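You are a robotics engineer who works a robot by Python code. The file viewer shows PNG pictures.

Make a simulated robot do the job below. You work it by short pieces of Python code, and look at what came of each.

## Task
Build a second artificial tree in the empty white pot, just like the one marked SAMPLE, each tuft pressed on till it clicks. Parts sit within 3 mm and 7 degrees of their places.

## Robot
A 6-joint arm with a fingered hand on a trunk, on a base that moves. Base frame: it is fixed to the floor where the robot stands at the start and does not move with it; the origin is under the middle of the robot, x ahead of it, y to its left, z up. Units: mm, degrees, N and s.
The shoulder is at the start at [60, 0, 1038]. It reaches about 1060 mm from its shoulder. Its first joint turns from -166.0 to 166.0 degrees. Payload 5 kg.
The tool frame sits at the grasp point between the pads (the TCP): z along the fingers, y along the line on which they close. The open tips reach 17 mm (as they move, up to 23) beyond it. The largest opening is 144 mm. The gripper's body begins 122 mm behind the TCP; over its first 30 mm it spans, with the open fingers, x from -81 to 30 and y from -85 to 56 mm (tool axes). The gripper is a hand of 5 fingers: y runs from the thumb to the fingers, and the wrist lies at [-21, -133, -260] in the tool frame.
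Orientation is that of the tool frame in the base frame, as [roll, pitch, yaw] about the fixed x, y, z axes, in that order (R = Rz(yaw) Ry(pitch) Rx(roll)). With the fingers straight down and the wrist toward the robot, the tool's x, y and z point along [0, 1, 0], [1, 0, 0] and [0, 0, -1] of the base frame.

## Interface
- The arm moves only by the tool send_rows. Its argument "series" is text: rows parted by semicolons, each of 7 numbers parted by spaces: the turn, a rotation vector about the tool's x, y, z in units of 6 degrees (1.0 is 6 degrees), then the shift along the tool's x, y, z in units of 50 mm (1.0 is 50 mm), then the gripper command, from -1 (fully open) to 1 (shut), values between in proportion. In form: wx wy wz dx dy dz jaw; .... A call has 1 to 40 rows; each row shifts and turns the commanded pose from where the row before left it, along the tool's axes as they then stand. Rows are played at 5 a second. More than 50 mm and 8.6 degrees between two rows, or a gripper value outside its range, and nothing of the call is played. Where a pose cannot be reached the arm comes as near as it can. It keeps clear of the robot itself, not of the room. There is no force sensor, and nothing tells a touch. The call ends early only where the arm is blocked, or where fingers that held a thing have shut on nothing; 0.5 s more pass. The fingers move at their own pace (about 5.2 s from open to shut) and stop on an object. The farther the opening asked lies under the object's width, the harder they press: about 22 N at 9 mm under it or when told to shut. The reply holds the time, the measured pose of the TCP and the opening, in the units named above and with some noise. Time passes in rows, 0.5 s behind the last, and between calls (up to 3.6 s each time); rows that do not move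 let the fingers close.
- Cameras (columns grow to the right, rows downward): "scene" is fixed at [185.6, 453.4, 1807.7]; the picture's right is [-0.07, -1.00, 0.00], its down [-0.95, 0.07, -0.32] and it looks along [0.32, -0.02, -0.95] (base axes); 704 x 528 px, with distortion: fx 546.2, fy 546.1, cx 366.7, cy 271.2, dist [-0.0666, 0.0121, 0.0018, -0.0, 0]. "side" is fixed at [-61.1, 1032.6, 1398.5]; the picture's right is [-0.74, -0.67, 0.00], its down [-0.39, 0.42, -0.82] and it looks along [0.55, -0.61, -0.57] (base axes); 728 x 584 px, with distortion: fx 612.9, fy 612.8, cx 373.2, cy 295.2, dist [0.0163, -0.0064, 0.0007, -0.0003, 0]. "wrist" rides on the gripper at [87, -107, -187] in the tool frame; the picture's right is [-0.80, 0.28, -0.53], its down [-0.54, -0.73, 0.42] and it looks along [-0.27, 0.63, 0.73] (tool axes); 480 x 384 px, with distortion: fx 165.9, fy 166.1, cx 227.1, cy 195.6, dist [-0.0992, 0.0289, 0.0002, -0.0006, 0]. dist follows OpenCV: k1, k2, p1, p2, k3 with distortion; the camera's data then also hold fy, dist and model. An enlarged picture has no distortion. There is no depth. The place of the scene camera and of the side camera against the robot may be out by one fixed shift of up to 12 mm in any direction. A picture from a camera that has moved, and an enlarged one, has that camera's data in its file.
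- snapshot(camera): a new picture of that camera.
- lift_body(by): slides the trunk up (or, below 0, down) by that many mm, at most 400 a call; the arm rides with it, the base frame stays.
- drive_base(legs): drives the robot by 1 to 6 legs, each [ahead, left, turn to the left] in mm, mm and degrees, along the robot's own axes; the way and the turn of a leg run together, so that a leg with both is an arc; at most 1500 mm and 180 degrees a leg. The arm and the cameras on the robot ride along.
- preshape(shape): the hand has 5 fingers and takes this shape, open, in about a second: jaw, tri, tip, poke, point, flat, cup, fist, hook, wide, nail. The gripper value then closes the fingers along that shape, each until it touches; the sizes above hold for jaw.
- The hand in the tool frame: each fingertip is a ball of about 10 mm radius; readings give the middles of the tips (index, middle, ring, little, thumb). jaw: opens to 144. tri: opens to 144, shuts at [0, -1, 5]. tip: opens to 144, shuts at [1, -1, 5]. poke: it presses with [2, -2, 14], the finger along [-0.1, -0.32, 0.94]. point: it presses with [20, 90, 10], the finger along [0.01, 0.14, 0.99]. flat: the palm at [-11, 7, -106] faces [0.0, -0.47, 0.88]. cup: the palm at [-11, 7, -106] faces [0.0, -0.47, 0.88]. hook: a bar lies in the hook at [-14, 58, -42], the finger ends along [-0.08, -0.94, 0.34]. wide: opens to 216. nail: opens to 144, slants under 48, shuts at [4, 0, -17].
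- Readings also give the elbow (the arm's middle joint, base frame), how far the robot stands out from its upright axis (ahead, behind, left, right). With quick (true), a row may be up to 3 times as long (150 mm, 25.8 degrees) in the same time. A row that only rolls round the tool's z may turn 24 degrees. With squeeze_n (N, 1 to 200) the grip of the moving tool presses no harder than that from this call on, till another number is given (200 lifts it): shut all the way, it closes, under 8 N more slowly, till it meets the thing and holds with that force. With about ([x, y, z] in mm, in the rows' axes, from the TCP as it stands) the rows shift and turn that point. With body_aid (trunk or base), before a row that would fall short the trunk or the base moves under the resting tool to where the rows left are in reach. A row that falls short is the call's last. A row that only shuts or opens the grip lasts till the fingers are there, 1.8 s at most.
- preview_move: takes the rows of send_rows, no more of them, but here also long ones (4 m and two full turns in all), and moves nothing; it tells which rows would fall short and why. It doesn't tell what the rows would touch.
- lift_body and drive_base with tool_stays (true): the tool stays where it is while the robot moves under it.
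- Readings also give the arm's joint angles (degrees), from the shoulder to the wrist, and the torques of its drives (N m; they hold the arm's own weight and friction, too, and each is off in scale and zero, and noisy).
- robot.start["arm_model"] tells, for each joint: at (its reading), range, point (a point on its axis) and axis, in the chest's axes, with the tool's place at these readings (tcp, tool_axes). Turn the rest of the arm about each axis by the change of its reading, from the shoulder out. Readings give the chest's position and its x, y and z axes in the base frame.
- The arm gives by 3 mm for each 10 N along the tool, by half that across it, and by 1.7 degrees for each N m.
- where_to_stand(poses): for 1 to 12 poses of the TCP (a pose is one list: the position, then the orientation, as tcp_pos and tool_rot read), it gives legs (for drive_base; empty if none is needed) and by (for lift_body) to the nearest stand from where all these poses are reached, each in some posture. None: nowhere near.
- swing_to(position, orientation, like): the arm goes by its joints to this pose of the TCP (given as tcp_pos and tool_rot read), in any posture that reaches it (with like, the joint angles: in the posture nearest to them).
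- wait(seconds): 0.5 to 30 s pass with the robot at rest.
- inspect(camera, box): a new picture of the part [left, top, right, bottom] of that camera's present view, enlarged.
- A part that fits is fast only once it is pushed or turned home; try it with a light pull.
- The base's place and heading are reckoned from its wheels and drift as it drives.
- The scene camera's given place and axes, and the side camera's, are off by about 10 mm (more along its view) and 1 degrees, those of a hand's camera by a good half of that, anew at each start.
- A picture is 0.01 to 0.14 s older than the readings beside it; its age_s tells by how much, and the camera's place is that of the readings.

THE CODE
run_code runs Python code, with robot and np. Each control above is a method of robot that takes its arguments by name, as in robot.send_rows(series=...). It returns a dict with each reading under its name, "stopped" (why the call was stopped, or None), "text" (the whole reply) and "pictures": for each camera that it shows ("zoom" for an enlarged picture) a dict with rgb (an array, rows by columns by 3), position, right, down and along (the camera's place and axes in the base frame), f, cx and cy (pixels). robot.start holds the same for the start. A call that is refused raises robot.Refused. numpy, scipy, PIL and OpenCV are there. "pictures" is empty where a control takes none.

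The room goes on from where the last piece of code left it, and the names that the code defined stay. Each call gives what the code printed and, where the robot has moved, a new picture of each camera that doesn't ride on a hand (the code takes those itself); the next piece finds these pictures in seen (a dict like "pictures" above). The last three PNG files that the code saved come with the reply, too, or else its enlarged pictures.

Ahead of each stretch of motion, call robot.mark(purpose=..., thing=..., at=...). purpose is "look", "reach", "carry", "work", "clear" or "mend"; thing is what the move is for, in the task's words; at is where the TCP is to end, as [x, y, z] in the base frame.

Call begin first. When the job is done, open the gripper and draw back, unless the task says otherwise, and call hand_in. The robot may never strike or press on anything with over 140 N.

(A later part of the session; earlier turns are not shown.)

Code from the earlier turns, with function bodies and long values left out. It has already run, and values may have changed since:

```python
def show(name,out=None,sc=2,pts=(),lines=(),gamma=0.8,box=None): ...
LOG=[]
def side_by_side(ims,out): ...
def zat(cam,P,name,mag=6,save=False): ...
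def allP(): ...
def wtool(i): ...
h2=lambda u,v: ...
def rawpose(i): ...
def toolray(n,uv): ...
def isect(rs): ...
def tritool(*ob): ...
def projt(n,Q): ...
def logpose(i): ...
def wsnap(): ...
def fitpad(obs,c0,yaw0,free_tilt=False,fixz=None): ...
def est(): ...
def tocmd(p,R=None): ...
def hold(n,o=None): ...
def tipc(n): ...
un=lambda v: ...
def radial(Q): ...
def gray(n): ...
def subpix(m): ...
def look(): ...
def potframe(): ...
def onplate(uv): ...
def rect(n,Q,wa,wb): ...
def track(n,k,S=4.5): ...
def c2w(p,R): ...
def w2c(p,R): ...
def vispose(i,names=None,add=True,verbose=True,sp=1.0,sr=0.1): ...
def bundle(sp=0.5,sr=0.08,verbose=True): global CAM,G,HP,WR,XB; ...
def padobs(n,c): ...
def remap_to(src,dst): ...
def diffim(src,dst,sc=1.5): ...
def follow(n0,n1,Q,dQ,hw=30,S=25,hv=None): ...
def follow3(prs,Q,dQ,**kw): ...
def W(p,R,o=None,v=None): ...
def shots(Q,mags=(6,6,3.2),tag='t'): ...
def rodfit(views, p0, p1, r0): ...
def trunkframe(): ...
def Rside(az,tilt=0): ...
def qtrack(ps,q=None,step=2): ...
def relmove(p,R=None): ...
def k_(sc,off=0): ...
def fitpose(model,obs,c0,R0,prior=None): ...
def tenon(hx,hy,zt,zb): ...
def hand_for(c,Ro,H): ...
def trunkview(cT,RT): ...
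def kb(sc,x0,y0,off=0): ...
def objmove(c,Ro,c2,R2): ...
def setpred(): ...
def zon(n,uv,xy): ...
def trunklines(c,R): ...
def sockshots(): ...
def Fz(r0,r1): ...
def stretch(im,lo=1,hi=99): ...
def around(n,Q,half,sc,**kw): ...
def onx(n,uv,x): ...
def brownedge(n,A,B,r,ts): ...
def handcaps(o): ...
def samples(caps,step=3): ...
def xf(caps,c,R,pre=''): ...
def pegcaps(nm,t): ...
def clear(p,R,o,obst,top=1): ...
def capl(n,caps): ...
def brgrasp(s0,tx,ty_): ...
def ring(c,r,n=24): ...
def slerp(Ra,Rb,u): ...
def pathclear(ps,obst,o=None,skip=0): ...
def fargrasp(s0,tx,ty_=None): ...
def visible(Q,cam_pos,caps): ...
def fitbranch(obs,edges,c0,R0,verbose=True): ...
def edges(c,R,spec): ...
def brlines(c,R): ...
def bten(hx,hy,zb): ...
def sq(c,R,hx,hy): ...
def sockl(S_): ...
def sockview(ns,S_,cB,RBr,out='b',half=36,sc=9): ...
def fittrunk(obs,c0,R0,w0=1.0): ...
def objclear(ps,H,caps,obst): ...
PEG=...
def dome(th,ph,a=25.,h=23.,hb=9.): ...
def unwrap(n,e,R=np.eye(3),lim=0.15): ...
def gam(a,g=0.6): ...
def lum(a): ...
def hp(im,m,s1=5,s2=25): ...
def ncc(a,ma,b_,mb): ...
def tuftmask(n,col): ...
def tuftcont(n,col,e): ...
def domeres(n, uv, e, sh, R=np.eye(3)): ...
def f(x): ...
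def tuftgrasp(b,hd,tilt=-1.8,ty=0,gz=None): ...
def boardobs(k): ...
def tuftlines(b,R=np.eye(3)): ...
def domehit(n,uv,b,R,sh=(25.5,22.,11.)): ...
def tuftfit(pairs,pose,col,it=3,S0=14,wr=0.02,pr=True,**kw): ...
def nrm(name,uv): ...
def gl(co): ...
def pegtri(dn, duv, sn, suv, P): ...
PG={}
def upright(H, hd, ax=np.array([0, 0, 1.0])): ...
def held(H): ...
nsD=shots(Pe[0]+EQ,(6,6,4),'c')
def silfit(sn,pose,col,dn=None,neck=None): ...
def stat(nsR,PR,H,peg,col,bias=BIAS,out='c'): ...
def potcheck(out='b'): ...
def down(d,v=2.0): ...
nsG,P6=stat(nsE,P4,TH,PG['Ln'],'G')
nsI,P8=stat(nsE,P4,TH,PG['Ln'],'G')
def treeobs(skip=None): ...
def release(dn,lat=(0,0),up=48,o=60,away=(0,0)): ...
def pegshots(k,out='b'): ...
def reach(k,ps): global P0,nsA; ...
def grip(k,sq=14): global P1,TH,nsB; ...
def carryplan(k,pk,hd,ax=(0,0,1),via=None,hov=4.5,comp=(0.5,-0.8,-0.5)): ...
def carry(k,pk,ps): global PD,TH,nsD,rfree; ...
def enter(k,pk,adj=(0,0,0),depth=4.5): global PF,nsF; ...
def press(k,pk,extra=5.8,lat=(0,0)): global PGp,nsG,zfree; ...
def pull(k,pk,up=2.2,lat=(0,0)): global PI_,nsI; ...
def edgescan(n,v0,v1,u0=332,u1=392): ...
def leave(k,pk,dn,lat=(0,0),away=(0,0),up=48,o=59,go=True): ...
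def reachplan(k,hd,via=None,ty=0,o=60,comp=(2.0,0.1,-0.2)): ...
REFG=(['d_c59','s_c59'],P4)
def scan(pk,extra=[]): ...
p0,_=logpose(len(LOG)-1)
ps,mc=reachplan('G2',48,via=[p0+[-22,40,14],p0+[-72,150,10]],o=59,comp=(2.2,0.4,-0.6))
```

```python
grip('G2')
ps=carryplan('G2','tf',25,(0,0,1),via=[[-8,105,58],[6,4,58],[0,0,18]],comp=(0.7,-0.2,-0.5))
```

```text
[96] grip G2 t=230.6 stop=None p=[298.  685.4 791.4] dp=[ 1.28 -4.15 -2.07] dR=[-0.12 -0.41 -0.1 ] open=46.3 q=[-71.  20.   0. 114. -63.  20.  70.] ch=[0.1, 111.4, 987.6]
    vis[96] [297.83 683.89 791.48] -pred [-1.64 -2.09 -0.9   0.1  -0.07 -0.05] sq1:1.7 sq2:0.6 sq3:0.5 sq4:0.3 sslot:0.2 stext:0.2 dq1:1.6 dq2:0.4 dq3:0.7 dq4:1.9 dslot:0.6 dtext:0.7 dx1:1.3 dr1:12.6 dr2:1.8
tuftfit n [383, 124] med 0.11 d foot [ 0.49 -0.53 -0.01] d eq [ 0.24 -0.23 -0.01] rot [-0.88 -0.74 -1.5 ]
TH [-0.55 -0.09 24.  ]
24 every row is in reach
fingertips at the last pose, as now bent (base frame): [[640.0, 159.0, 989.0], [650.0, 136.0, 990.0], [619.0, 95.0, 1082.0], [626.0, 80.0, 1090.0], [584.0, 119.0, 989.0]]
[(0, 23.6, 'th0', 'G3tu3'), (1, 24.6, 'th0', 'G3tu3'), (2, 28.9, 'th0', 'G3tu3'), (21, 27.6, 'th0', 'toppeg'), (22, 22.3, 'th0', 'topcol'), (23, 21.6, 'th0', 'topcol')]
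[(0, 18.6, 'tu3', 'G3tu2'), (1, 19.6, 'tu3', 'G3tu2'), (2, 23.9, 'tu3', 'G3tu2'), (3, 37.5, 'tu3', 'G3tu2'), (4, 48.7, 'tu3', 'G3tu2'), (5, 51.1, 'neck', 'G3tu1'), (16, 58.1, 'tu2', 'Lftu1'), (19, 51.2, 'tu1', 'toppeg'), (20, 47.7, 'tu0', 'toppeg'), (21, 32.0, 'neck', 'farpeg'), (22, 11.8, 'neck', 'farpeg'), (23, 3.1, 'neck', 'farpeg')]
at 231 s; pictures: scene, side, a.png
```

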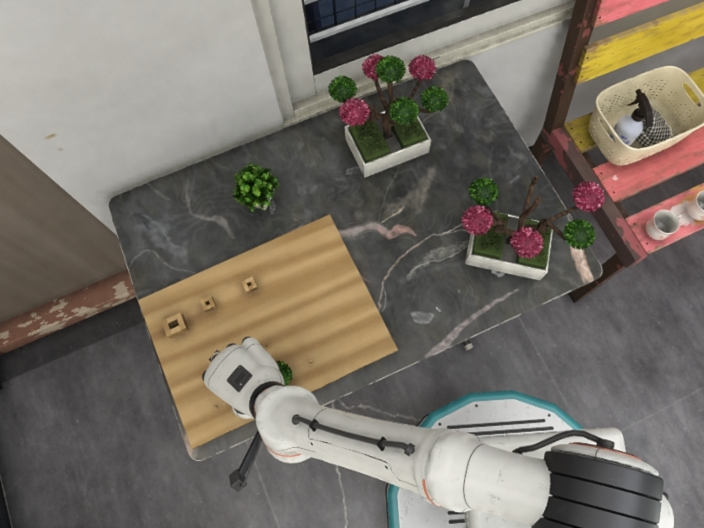

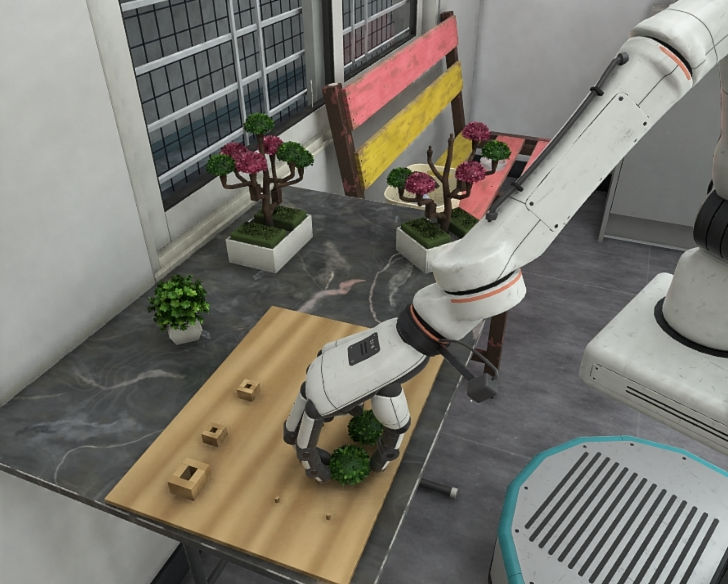

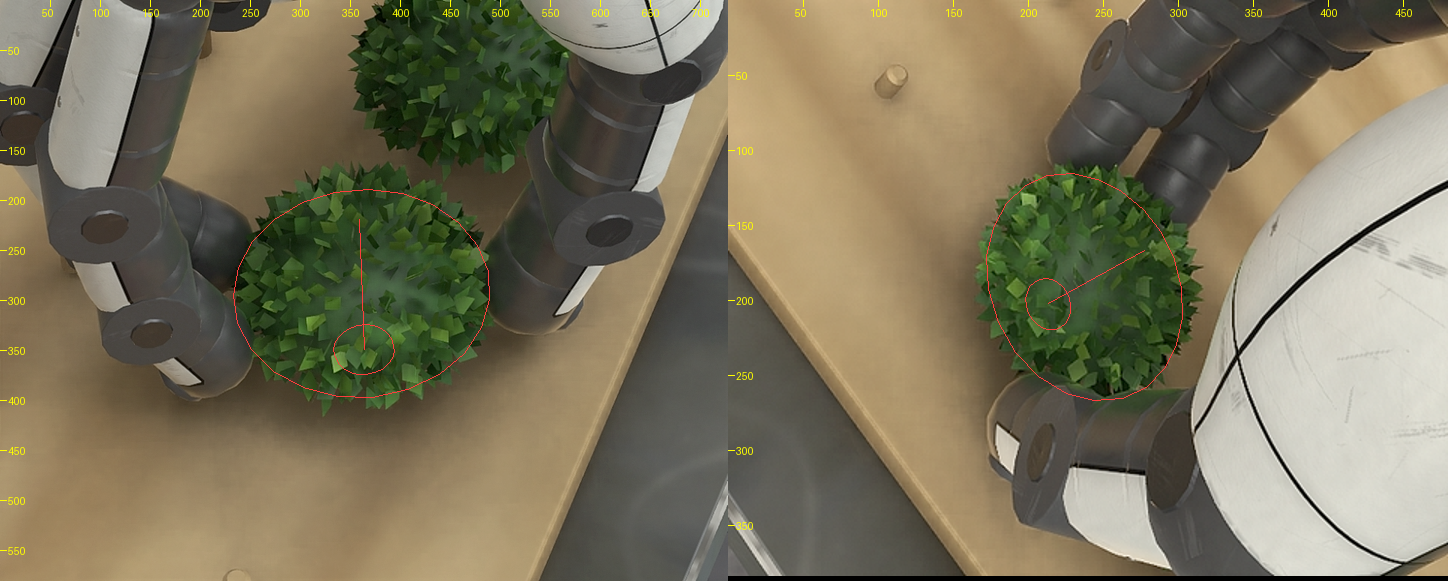

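```python
carry('G2','tf',ps)
Px=tuftfit([(REFG[0][0],REFG[1],nsD[0]),(REFG[0][1],REFG[1],nsD[1])],PD,'G'); print(Px[0]-PG['tf'])
```

```text
[97] G2 over peg t=236.5 stop=None p=[613.6 134.1 995.6] dp=[-1.84 -3.21  3.03] dR=[-0.3  -0.16  0.08] open=45.6 q=[  8.  -0.   0. 109.  19.  49. -63.] ch=[0.6, 108.4, 988.1]
    vis[97] [616.69 133.55 994.65] -pred [-1.32 -0.43  2.21 -0.03 -0.03  0.02] sq1:0.8 sq2:0.8 sq3:0.1 sq4:1.7 sslot:0.6 stext:0.8 dx1:0.2 dr2:0.5
tuftfit n [122] med 0.1 d foot [-0.16 -0.28  0.21] d eq [-0.11 -0.22  0.21] rot [-0.18  0.15  0.42]
foot-peg [-0.77 -0.92  6.42] axis [0. 0. 1.]
neck pred 359.9249918014232 356.41417550333995 peg pred [355.14 368.59]
d_c97 origin 310 324 sc 7
d_c97 origin 310 324 sc 7
tuftfit n [111, 188] med 0.18 d foot [ 0.53 -0.64 -0.44] d eq [ 0.39 -0.69 -0.44] rot [ 0.14 -0.39  0.07]
[-0.25 -1.56  5.98]
at 237 s; pictures: scene, side, a.png, c.png
```

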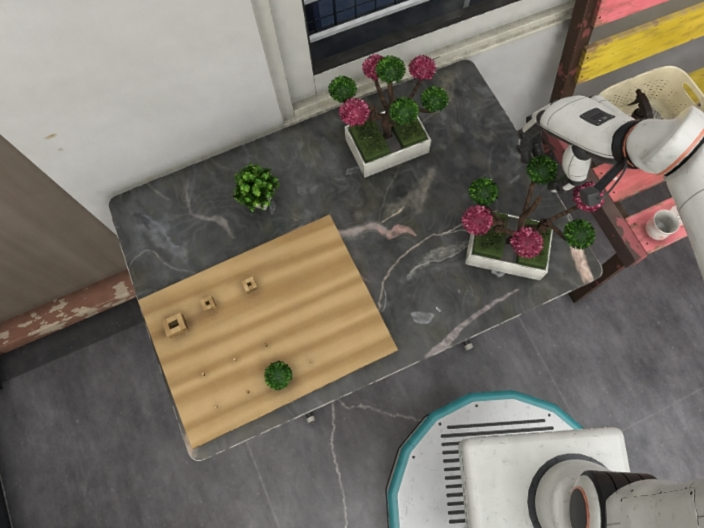

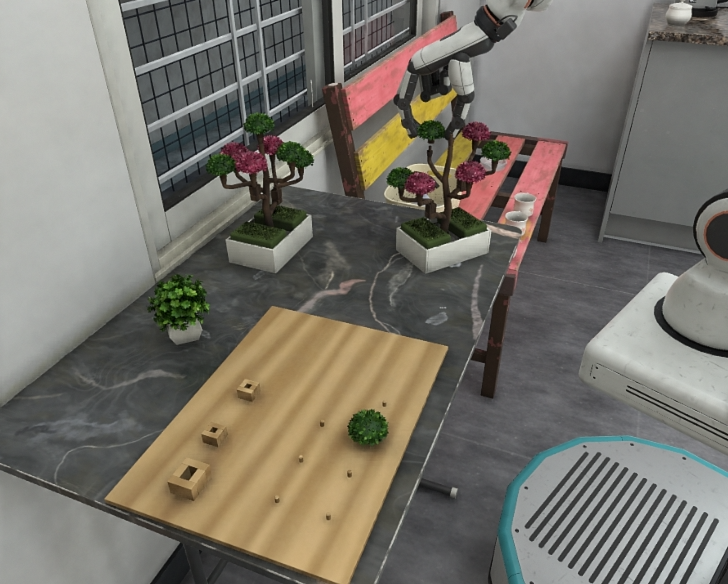

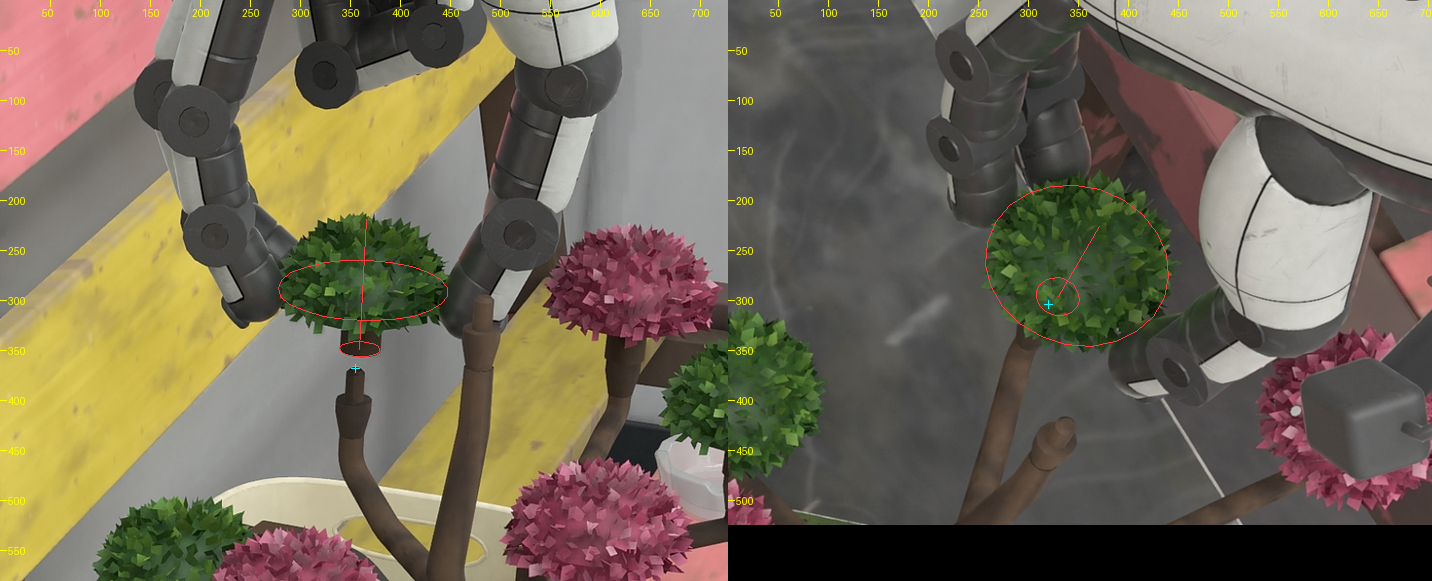

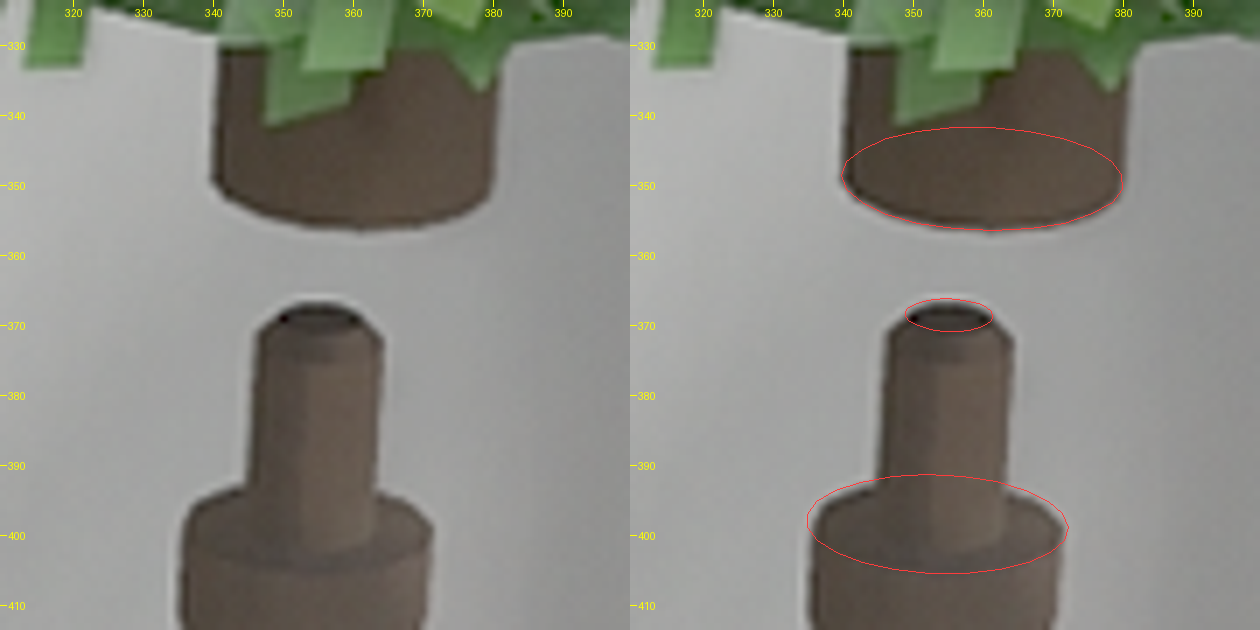

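```python
enter('G2','tf',(0.45,-0.55,-0.4),depth=4.0)
```

```text
[98] G2 enter t=237.8 stop=None p=[616.5 135.3 983.9] dp=[ 0.76 -3.48  1.35] dR=[-0.16  0.01 -0.02] open=45.6 q=[  7.   0.   0. 110.  20.  48. -64.] ch=[0.7, 108.4, 988.1]
    vis[98] [617.05 135.81 983.98] -pred [-1.28  0.37  1.56 -0.04 -0.03 -0.01] sq1:0.6 sq2:0.6 sq3:0.1 sq4:1.5 sslot:0.6 stext:0.9 dx1:0.2 dr2:0.4
F [ 0.27 -0.01 -0.8 ]
hand says [-0.41  1.33 -4.25]
tuftfit n [111, 182] med 0.14 d foot [-0.22  0.12  0.23] d eq [-0.2   0.1   0.23] rot [ 0.06  0.07 -0.07]
tuft foot [-0.64  1.45 -4.02] axis [0. 0. 1.]
d_c98 origin 315 302 sc 6
at 238 s; pictures: scene, side, c.png
```

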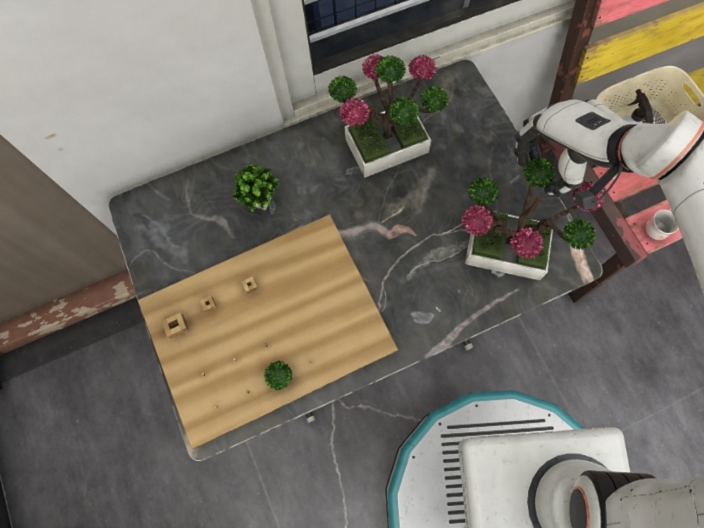

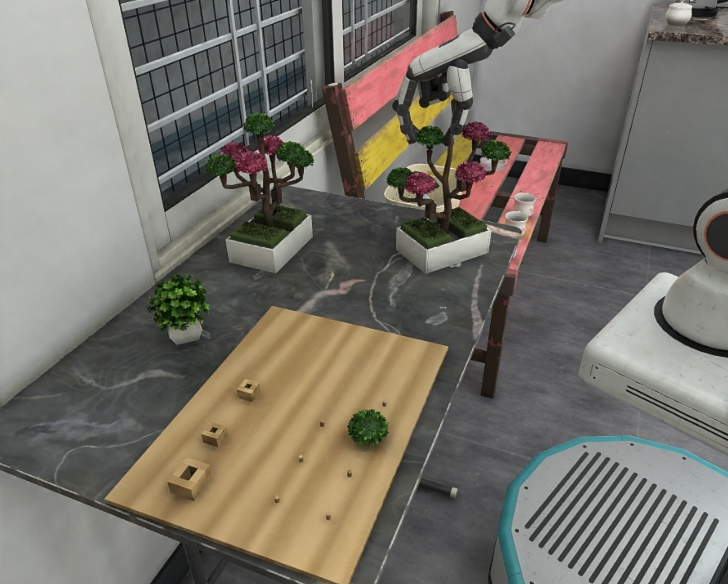

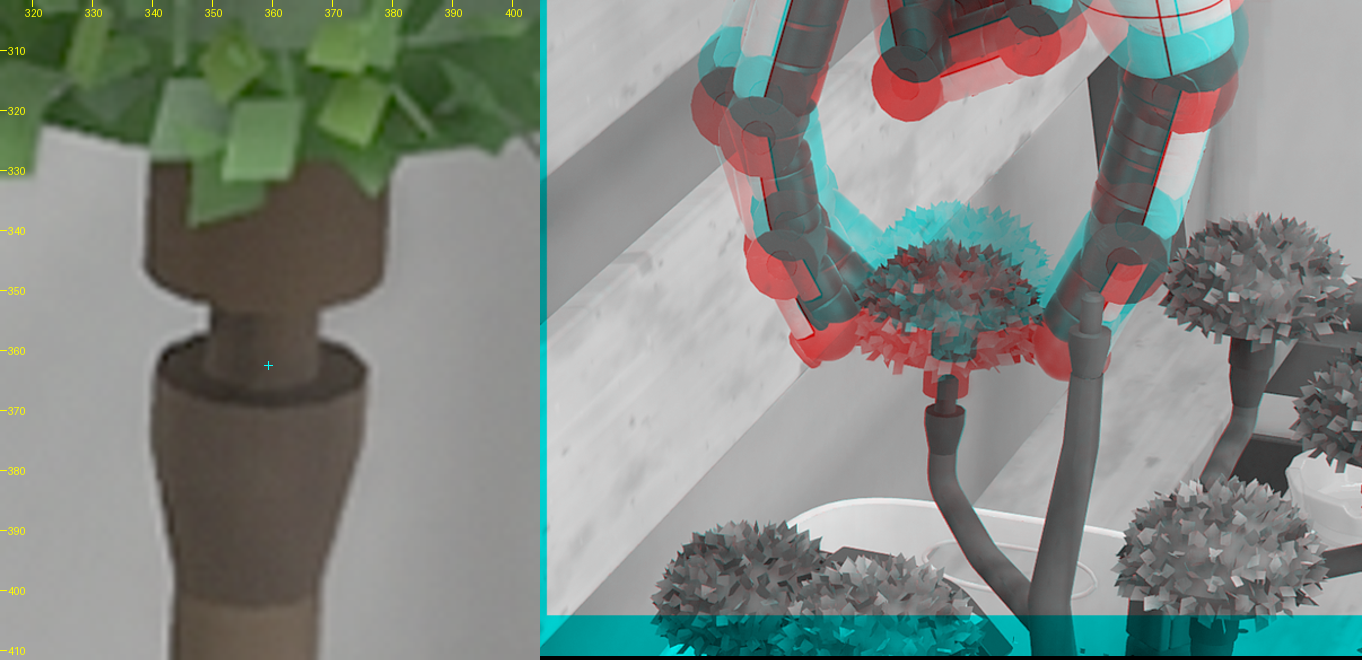

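```python
press('G2','tf',extra=3.7,lat=(0.9,-0.9))
```

```text
[99] G2 press t=239.1 stop=None p=[617.1 133.7 977. ] dp=[ 0.47 -4.19  4.13] dR=[-0.26 -0.25 -0.12] open=45.6 q=[  7.   1.   0. 110.  21.  46. -64.] ch=[0.6, 108.4, 988.2]
    vis[99] [618.54 134.87 977.06] -pred [-0.68  0.33  4.32  0.   -0.07 -0.03] sq1:0.8 sq2:0.9 sq3:0.1 sq4:1.7 sslot:0.5 stext:0.7 dx1:0.5 dr2:0.3
F [ 1.97 -0.1   4.48]
hand says [  1.1    0.41 -11.17]
tuftfit n [112, 179] med 0.12 d foot [0.33 0.04 0.62] d eq [0.36 0.03 0.62] rot [0.03 0.09 0.02]
tuft foot [  1.43   0.45 -10.55] axis [0. 0. 1.]
d_c99 origin 321 284 sc 6
at 239 s; pictures: scene, side, c.png, b.png
```

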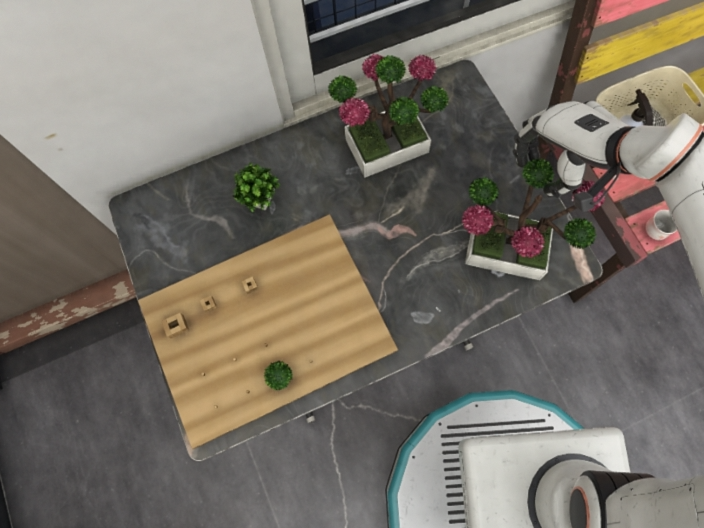

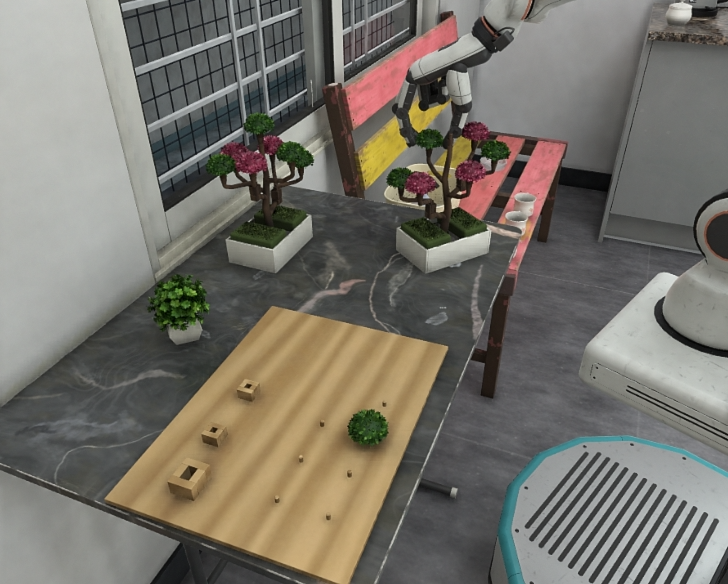

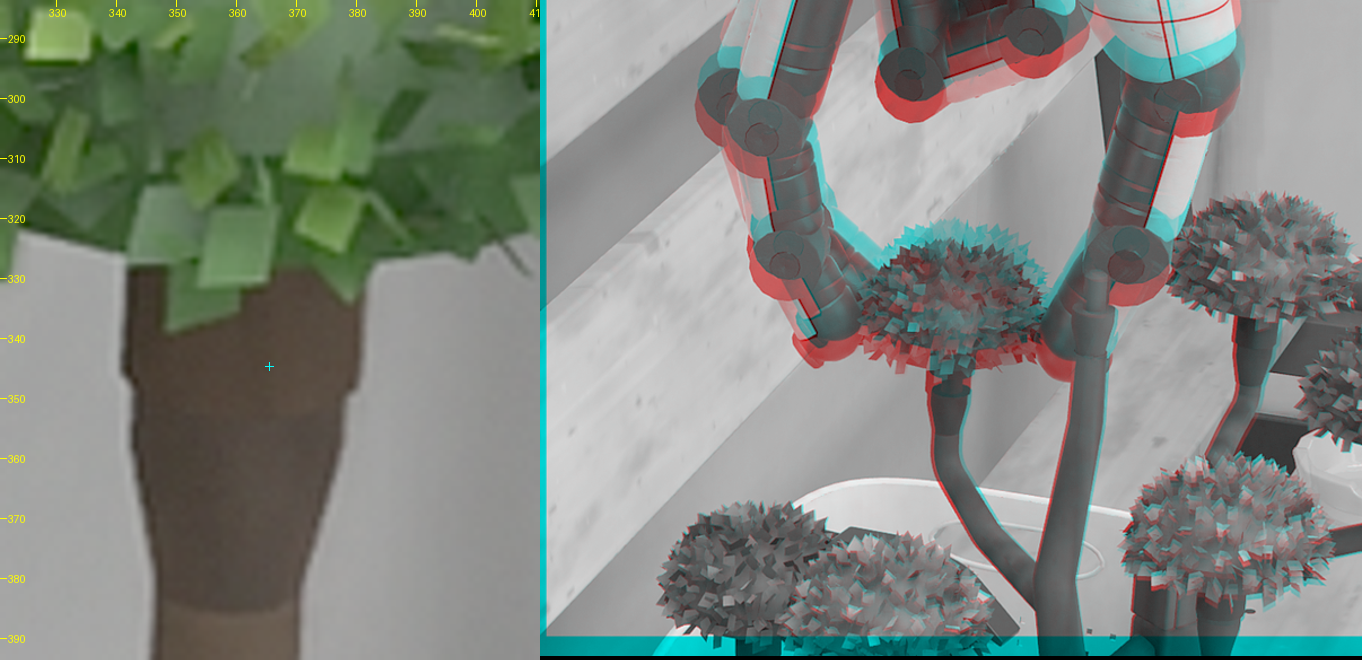

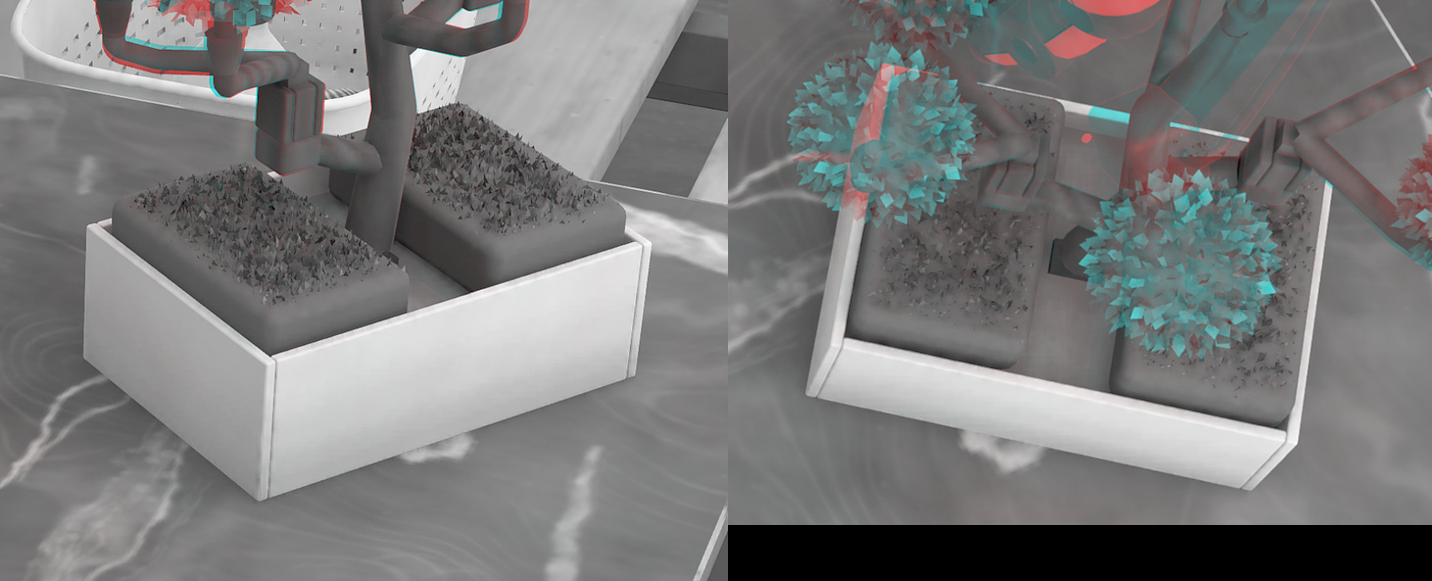

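```python
pull('G2','tf',up=3.6)
side_by_side([show(n,False,sc=8,gamma=0.45,box=(330,325,390,380)) for n in [nsG[0],nsI[0]]],'a')
```

```text
[100] G2 pull t=240.1 stop=None p=[616.6 135.4 982. ] dp=[-0.04 -2.48  1.83] dR=[-0.3  -0.16 -0.02] open=46.3 q=[  7.   0.   0. 110.  20.  47. -64.] ch=[0.7, 108.4, 988.1]
    vis[100] [618.03 135.42 980.88] -pred [-1.19  0.88  0.84 -0.04 -0.06 -0.01] sq1:0.6 sq2:0.7 sq3:0.0 sq4:1.6 sslot:0.5 stext:0.7 dx1:0.1 dr2:0.2
F [ 0.46  0.21 -2.03]
hand says [ 0.59  0.94 -7.35]
tuftfit n [111, 179] med 0.1 d foot [-0.27  0.58  0.29] d eq [-0.3   0.73  0.28] rot [-0.42 -0.08 -0.24]
tuft foot [ 0.32  1.52 -7.06] axis [0.   0.01 1.  ]
d_c100 origin 321 296 sc 6
at 240 s; pictures: scene, side, c.png, b.png, a.png
```

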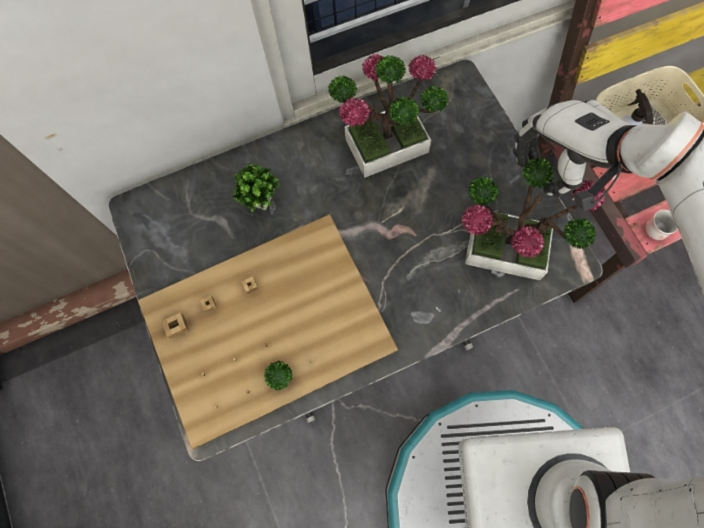

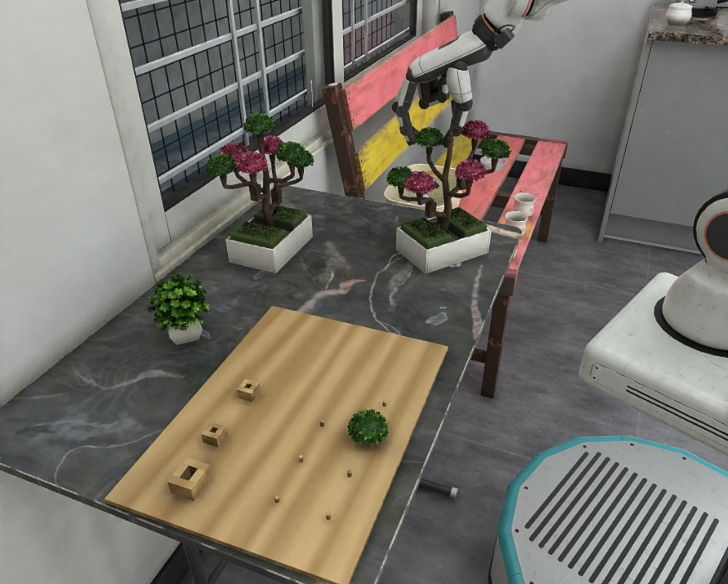

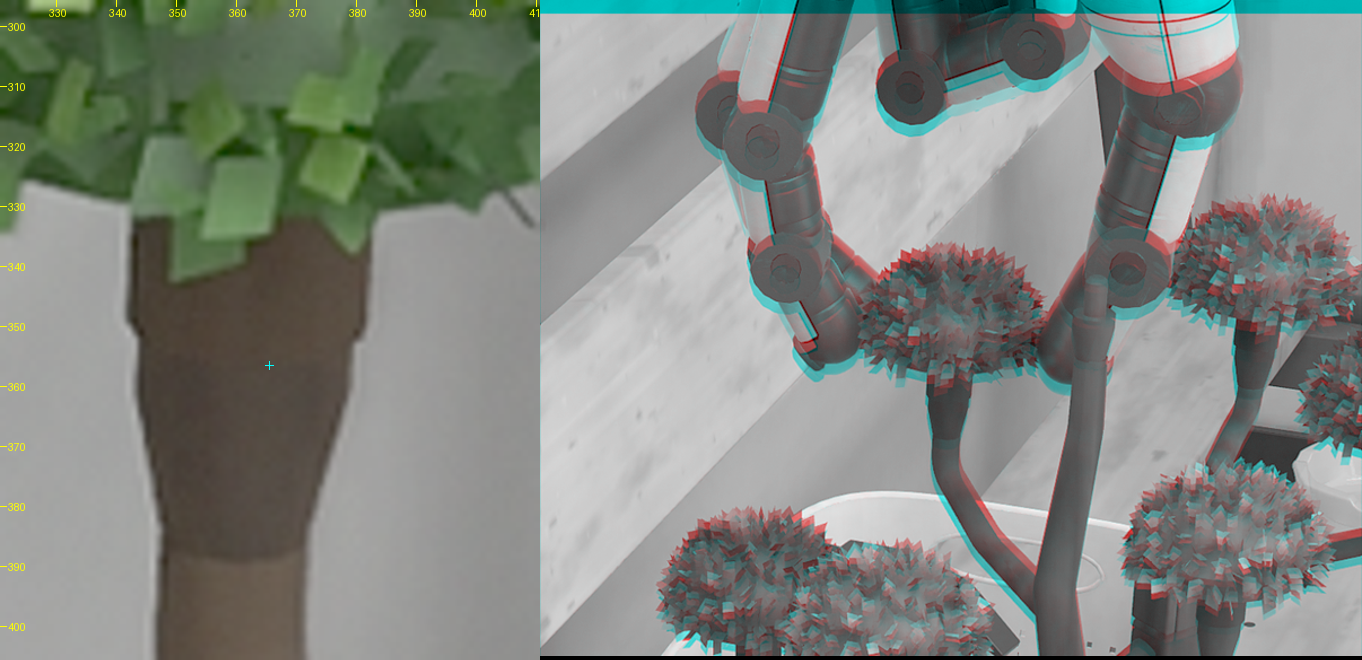

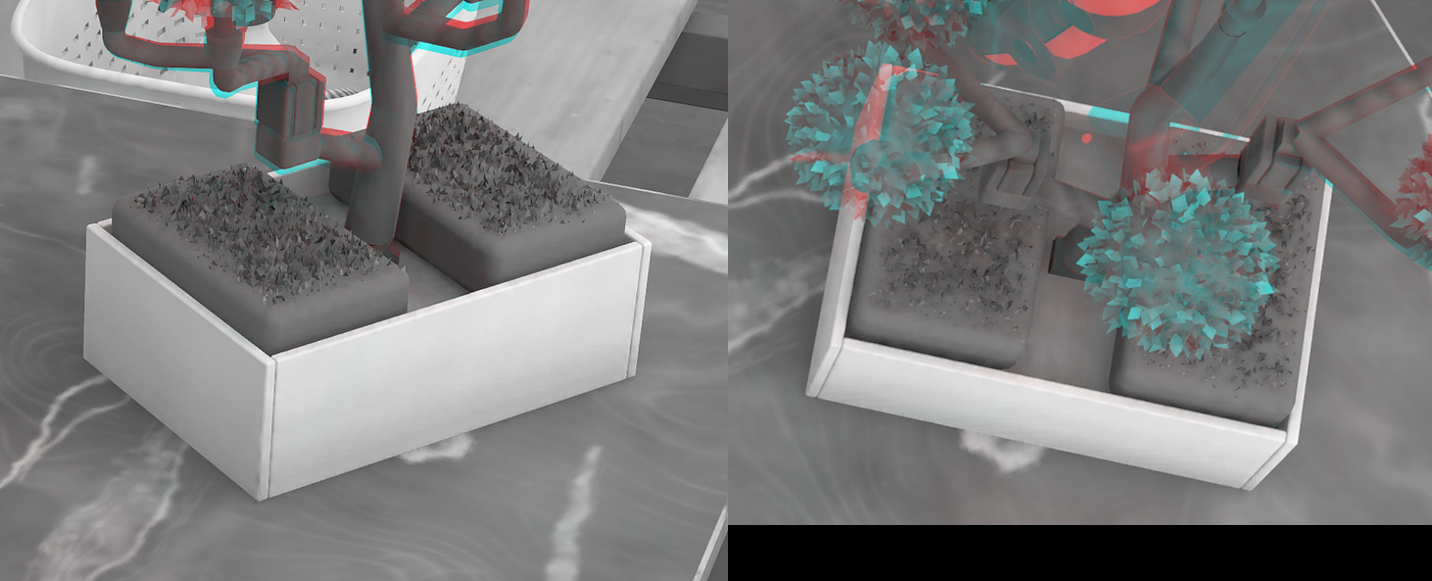

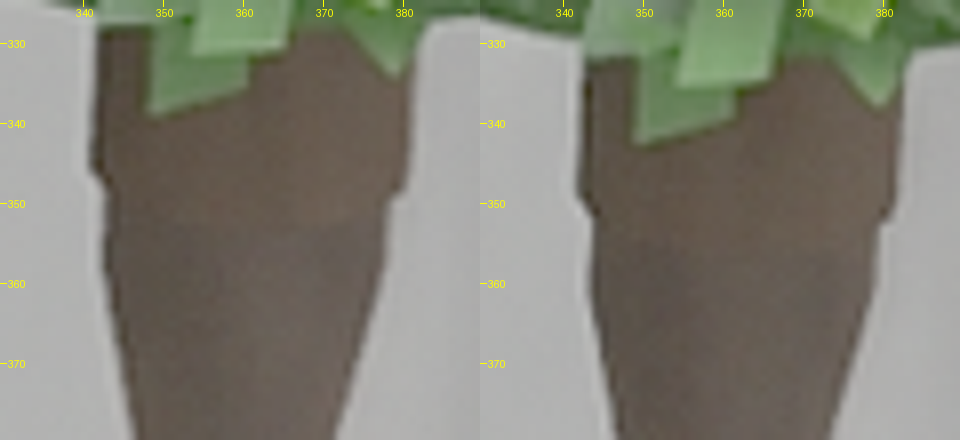

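```python
leave('G2','tf',5.2,lat=(0.3,-0.8),away=(3,4),up=58,o=59)
pegshots('top')
```

```text
[(0, 19.5, 'th1', 'Hftu2'), (1, 21.9, 'th0', 'topcol'), (2, 22.5, 'th0', 'topcol'), (3, 26.5, 'th0', 'toppeg'), (4, 30.7, 'th0', 'toppeg')]
[101] leave G2 t=243.1 stop=None p=[ 620.3  138.4 1034.3] dp=[ 0.37 -2.69  1.33] dR=[-0.3  -0.16 -0.02] open=58.0 q=[  7.  -1.   0. 103.  14.  55. -60.] ch=[0.7, 108.4, 988.1]
    vis[101] [ 621.72  138.78 1034.66] -pred [-0.75  0.97  1.83 -0.06 -0.03  0.04] sq1:1.0 sq2:0.9 sq3:0.1 sq4:2.0 sslot:0.6 stext:0.8 dx1:0.1 dr2:0.4
d_top101 origin 323 250 sc 8
s_top101 origin 307 225 sc 8
at 243 s; pictures: scene, side, b.png, a.png
```

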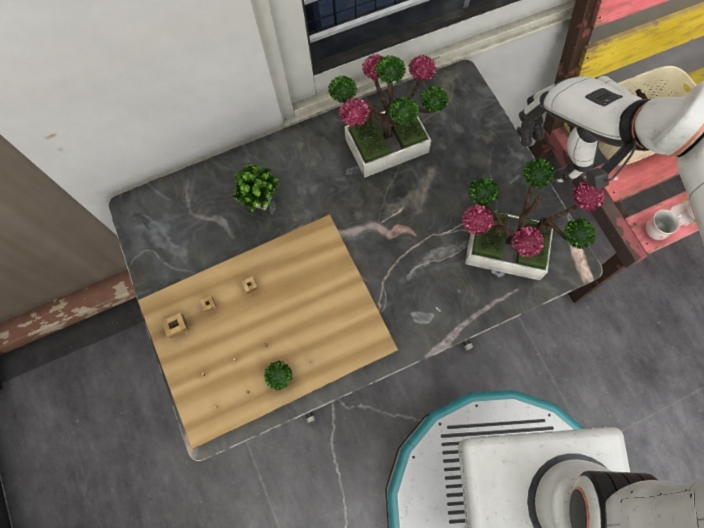

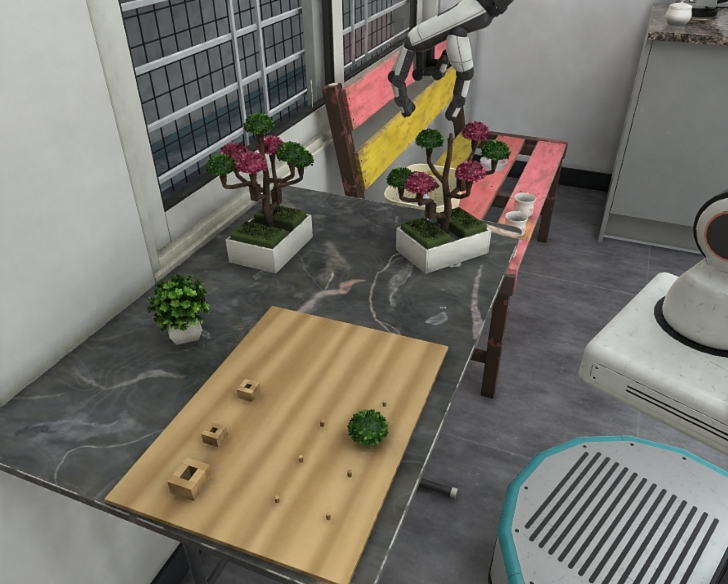

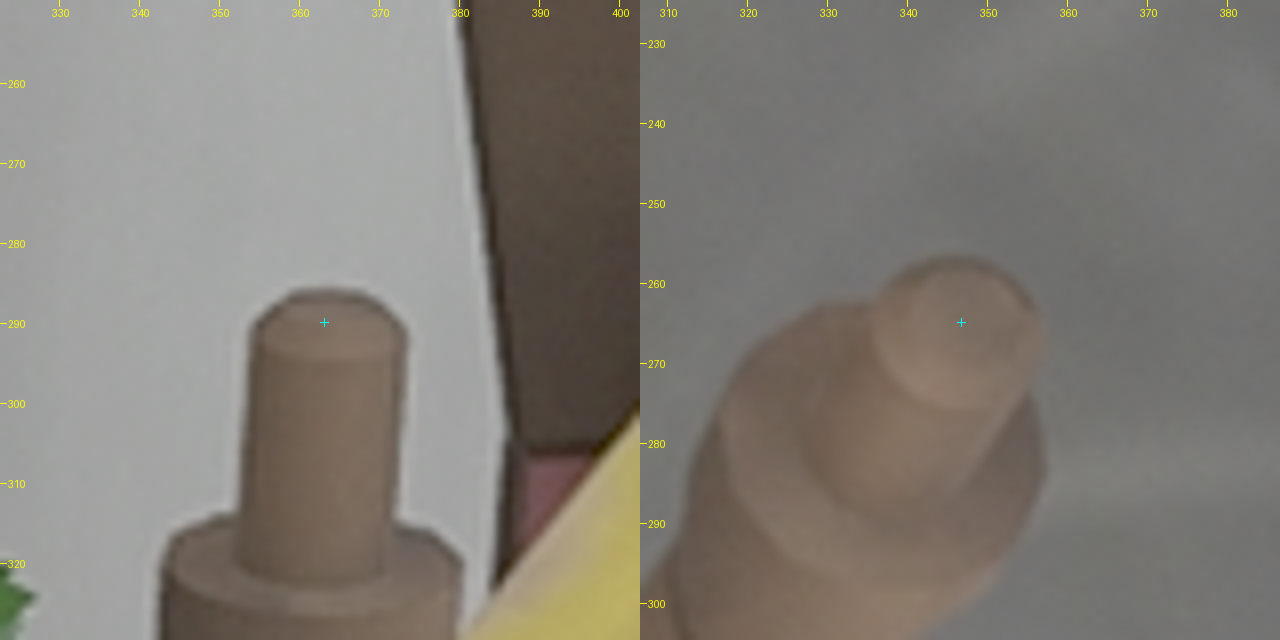

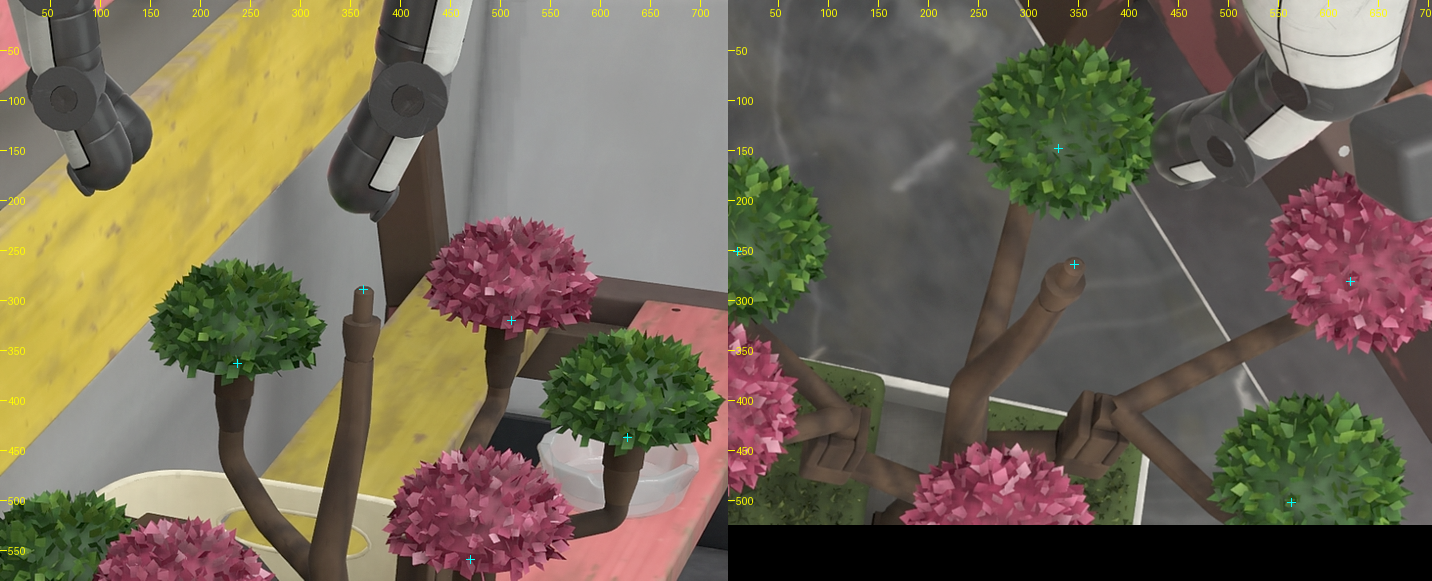

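```python
PG['top']=pegtri('d_top101',(363.7,285.4),'s_top101',(346.4,266.0),PEG['top'])
p0,_=logpose(len(LOG)-1)
ps,mc=reachplan('G3',56,via=[p0+[-4,45,12],p0+[-45,125,4]],o=59,comp=(1.8,0.6,-0.3))
qtrack(ps,step=3)
if mc>8:
    reach('G3',ps); pegshots('top')
```

```text
peg [ 559.86  150.82 1007.96] err 0.02 d [-0.23  0.08  0.79]
19 every row is in reach
fingertips at the last pose, as now bent (base frame): [[334.0, 663.0, 787.0], [355.0, 649.0, 787.0], [345.0, 593.0, 870.0], [357.0, 582.0, 879.0], [300.0, 589.0, 786.0]]
[(0, 25.2, 'th0', 'toppeg'), (1, 26.2, 'th0', 'toppeg')]
0 [ 618.  156. 1037.] [  5.  -1. 104.  13.  55. -59.] 0.0 dq 2.0 wrist [ 503.   69. 1292.]
3 [ 581.  253. 1040.] [ -7.  -5. 108.  11.  52. -53.] 0.0 dq 5.0 wrist [ 476.  154. 1295.]
6 [ 515.  351. 1001.] [-21. -10. 117.   9.  43. -43.] 0.0 dq 5.0 wrist [ 421.  242. 1256.]
9 [448. 446. 959.] [-36.  -9. 123.   5.  33. -27.] 0.0 dq 6.0 wrist [ 365.  328. 1214.]
12 [381. 541. 916.] [-51.  -3. 123.  -5.  24.  -7.] 0.0 dq 7.0 wrist [ 311.  417. 1171.]
15 [326. 622. 852.] [-62.   8. 120. -22.  16.  18.] 0.0 dq 11.0 wrist [ 264.  493. 1107.]
18 [322. 627. 792.] [-63.  15. 122. -46.   8.  47.] 0.0 dq 7.0 wrist [ 261.  498. 1048.]
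[102] at G3 t=248.0 stop=None p=[321.8 623.2 792.6] dp=[-0.31 -4.21  0.62] dR=[-0.24 -0.3  -0.  ] open=58.2 q=[-63.  14.   0. 123. -46.   8.  47.] ch=[0.6, 111.1, 989.2]
    vis[102] [321.69 623.55 792.91] -pred [-3.17 -0.28  1.92  0.01 -0.06 -0.06] sq1:1.3 sq2:0.4 sq3:0.3 sq4:0.2 sslot:0.1 stext:0.2 dq1:2.4 dq2:0.2 dq3:0.6 dslot:0.7 dtext:0.6 dx1:1.7 dr1:9.5 dr2:2.0
tuft in tool [-1.31  0.75  6.44]
moved px 300 [-0.09  0.21]
d_top102 origin 323 250 sc 8
s_top102 origin 307 225 sc 8
at 248 s; pictures: scene, side, c.png, b.png, a.png
```

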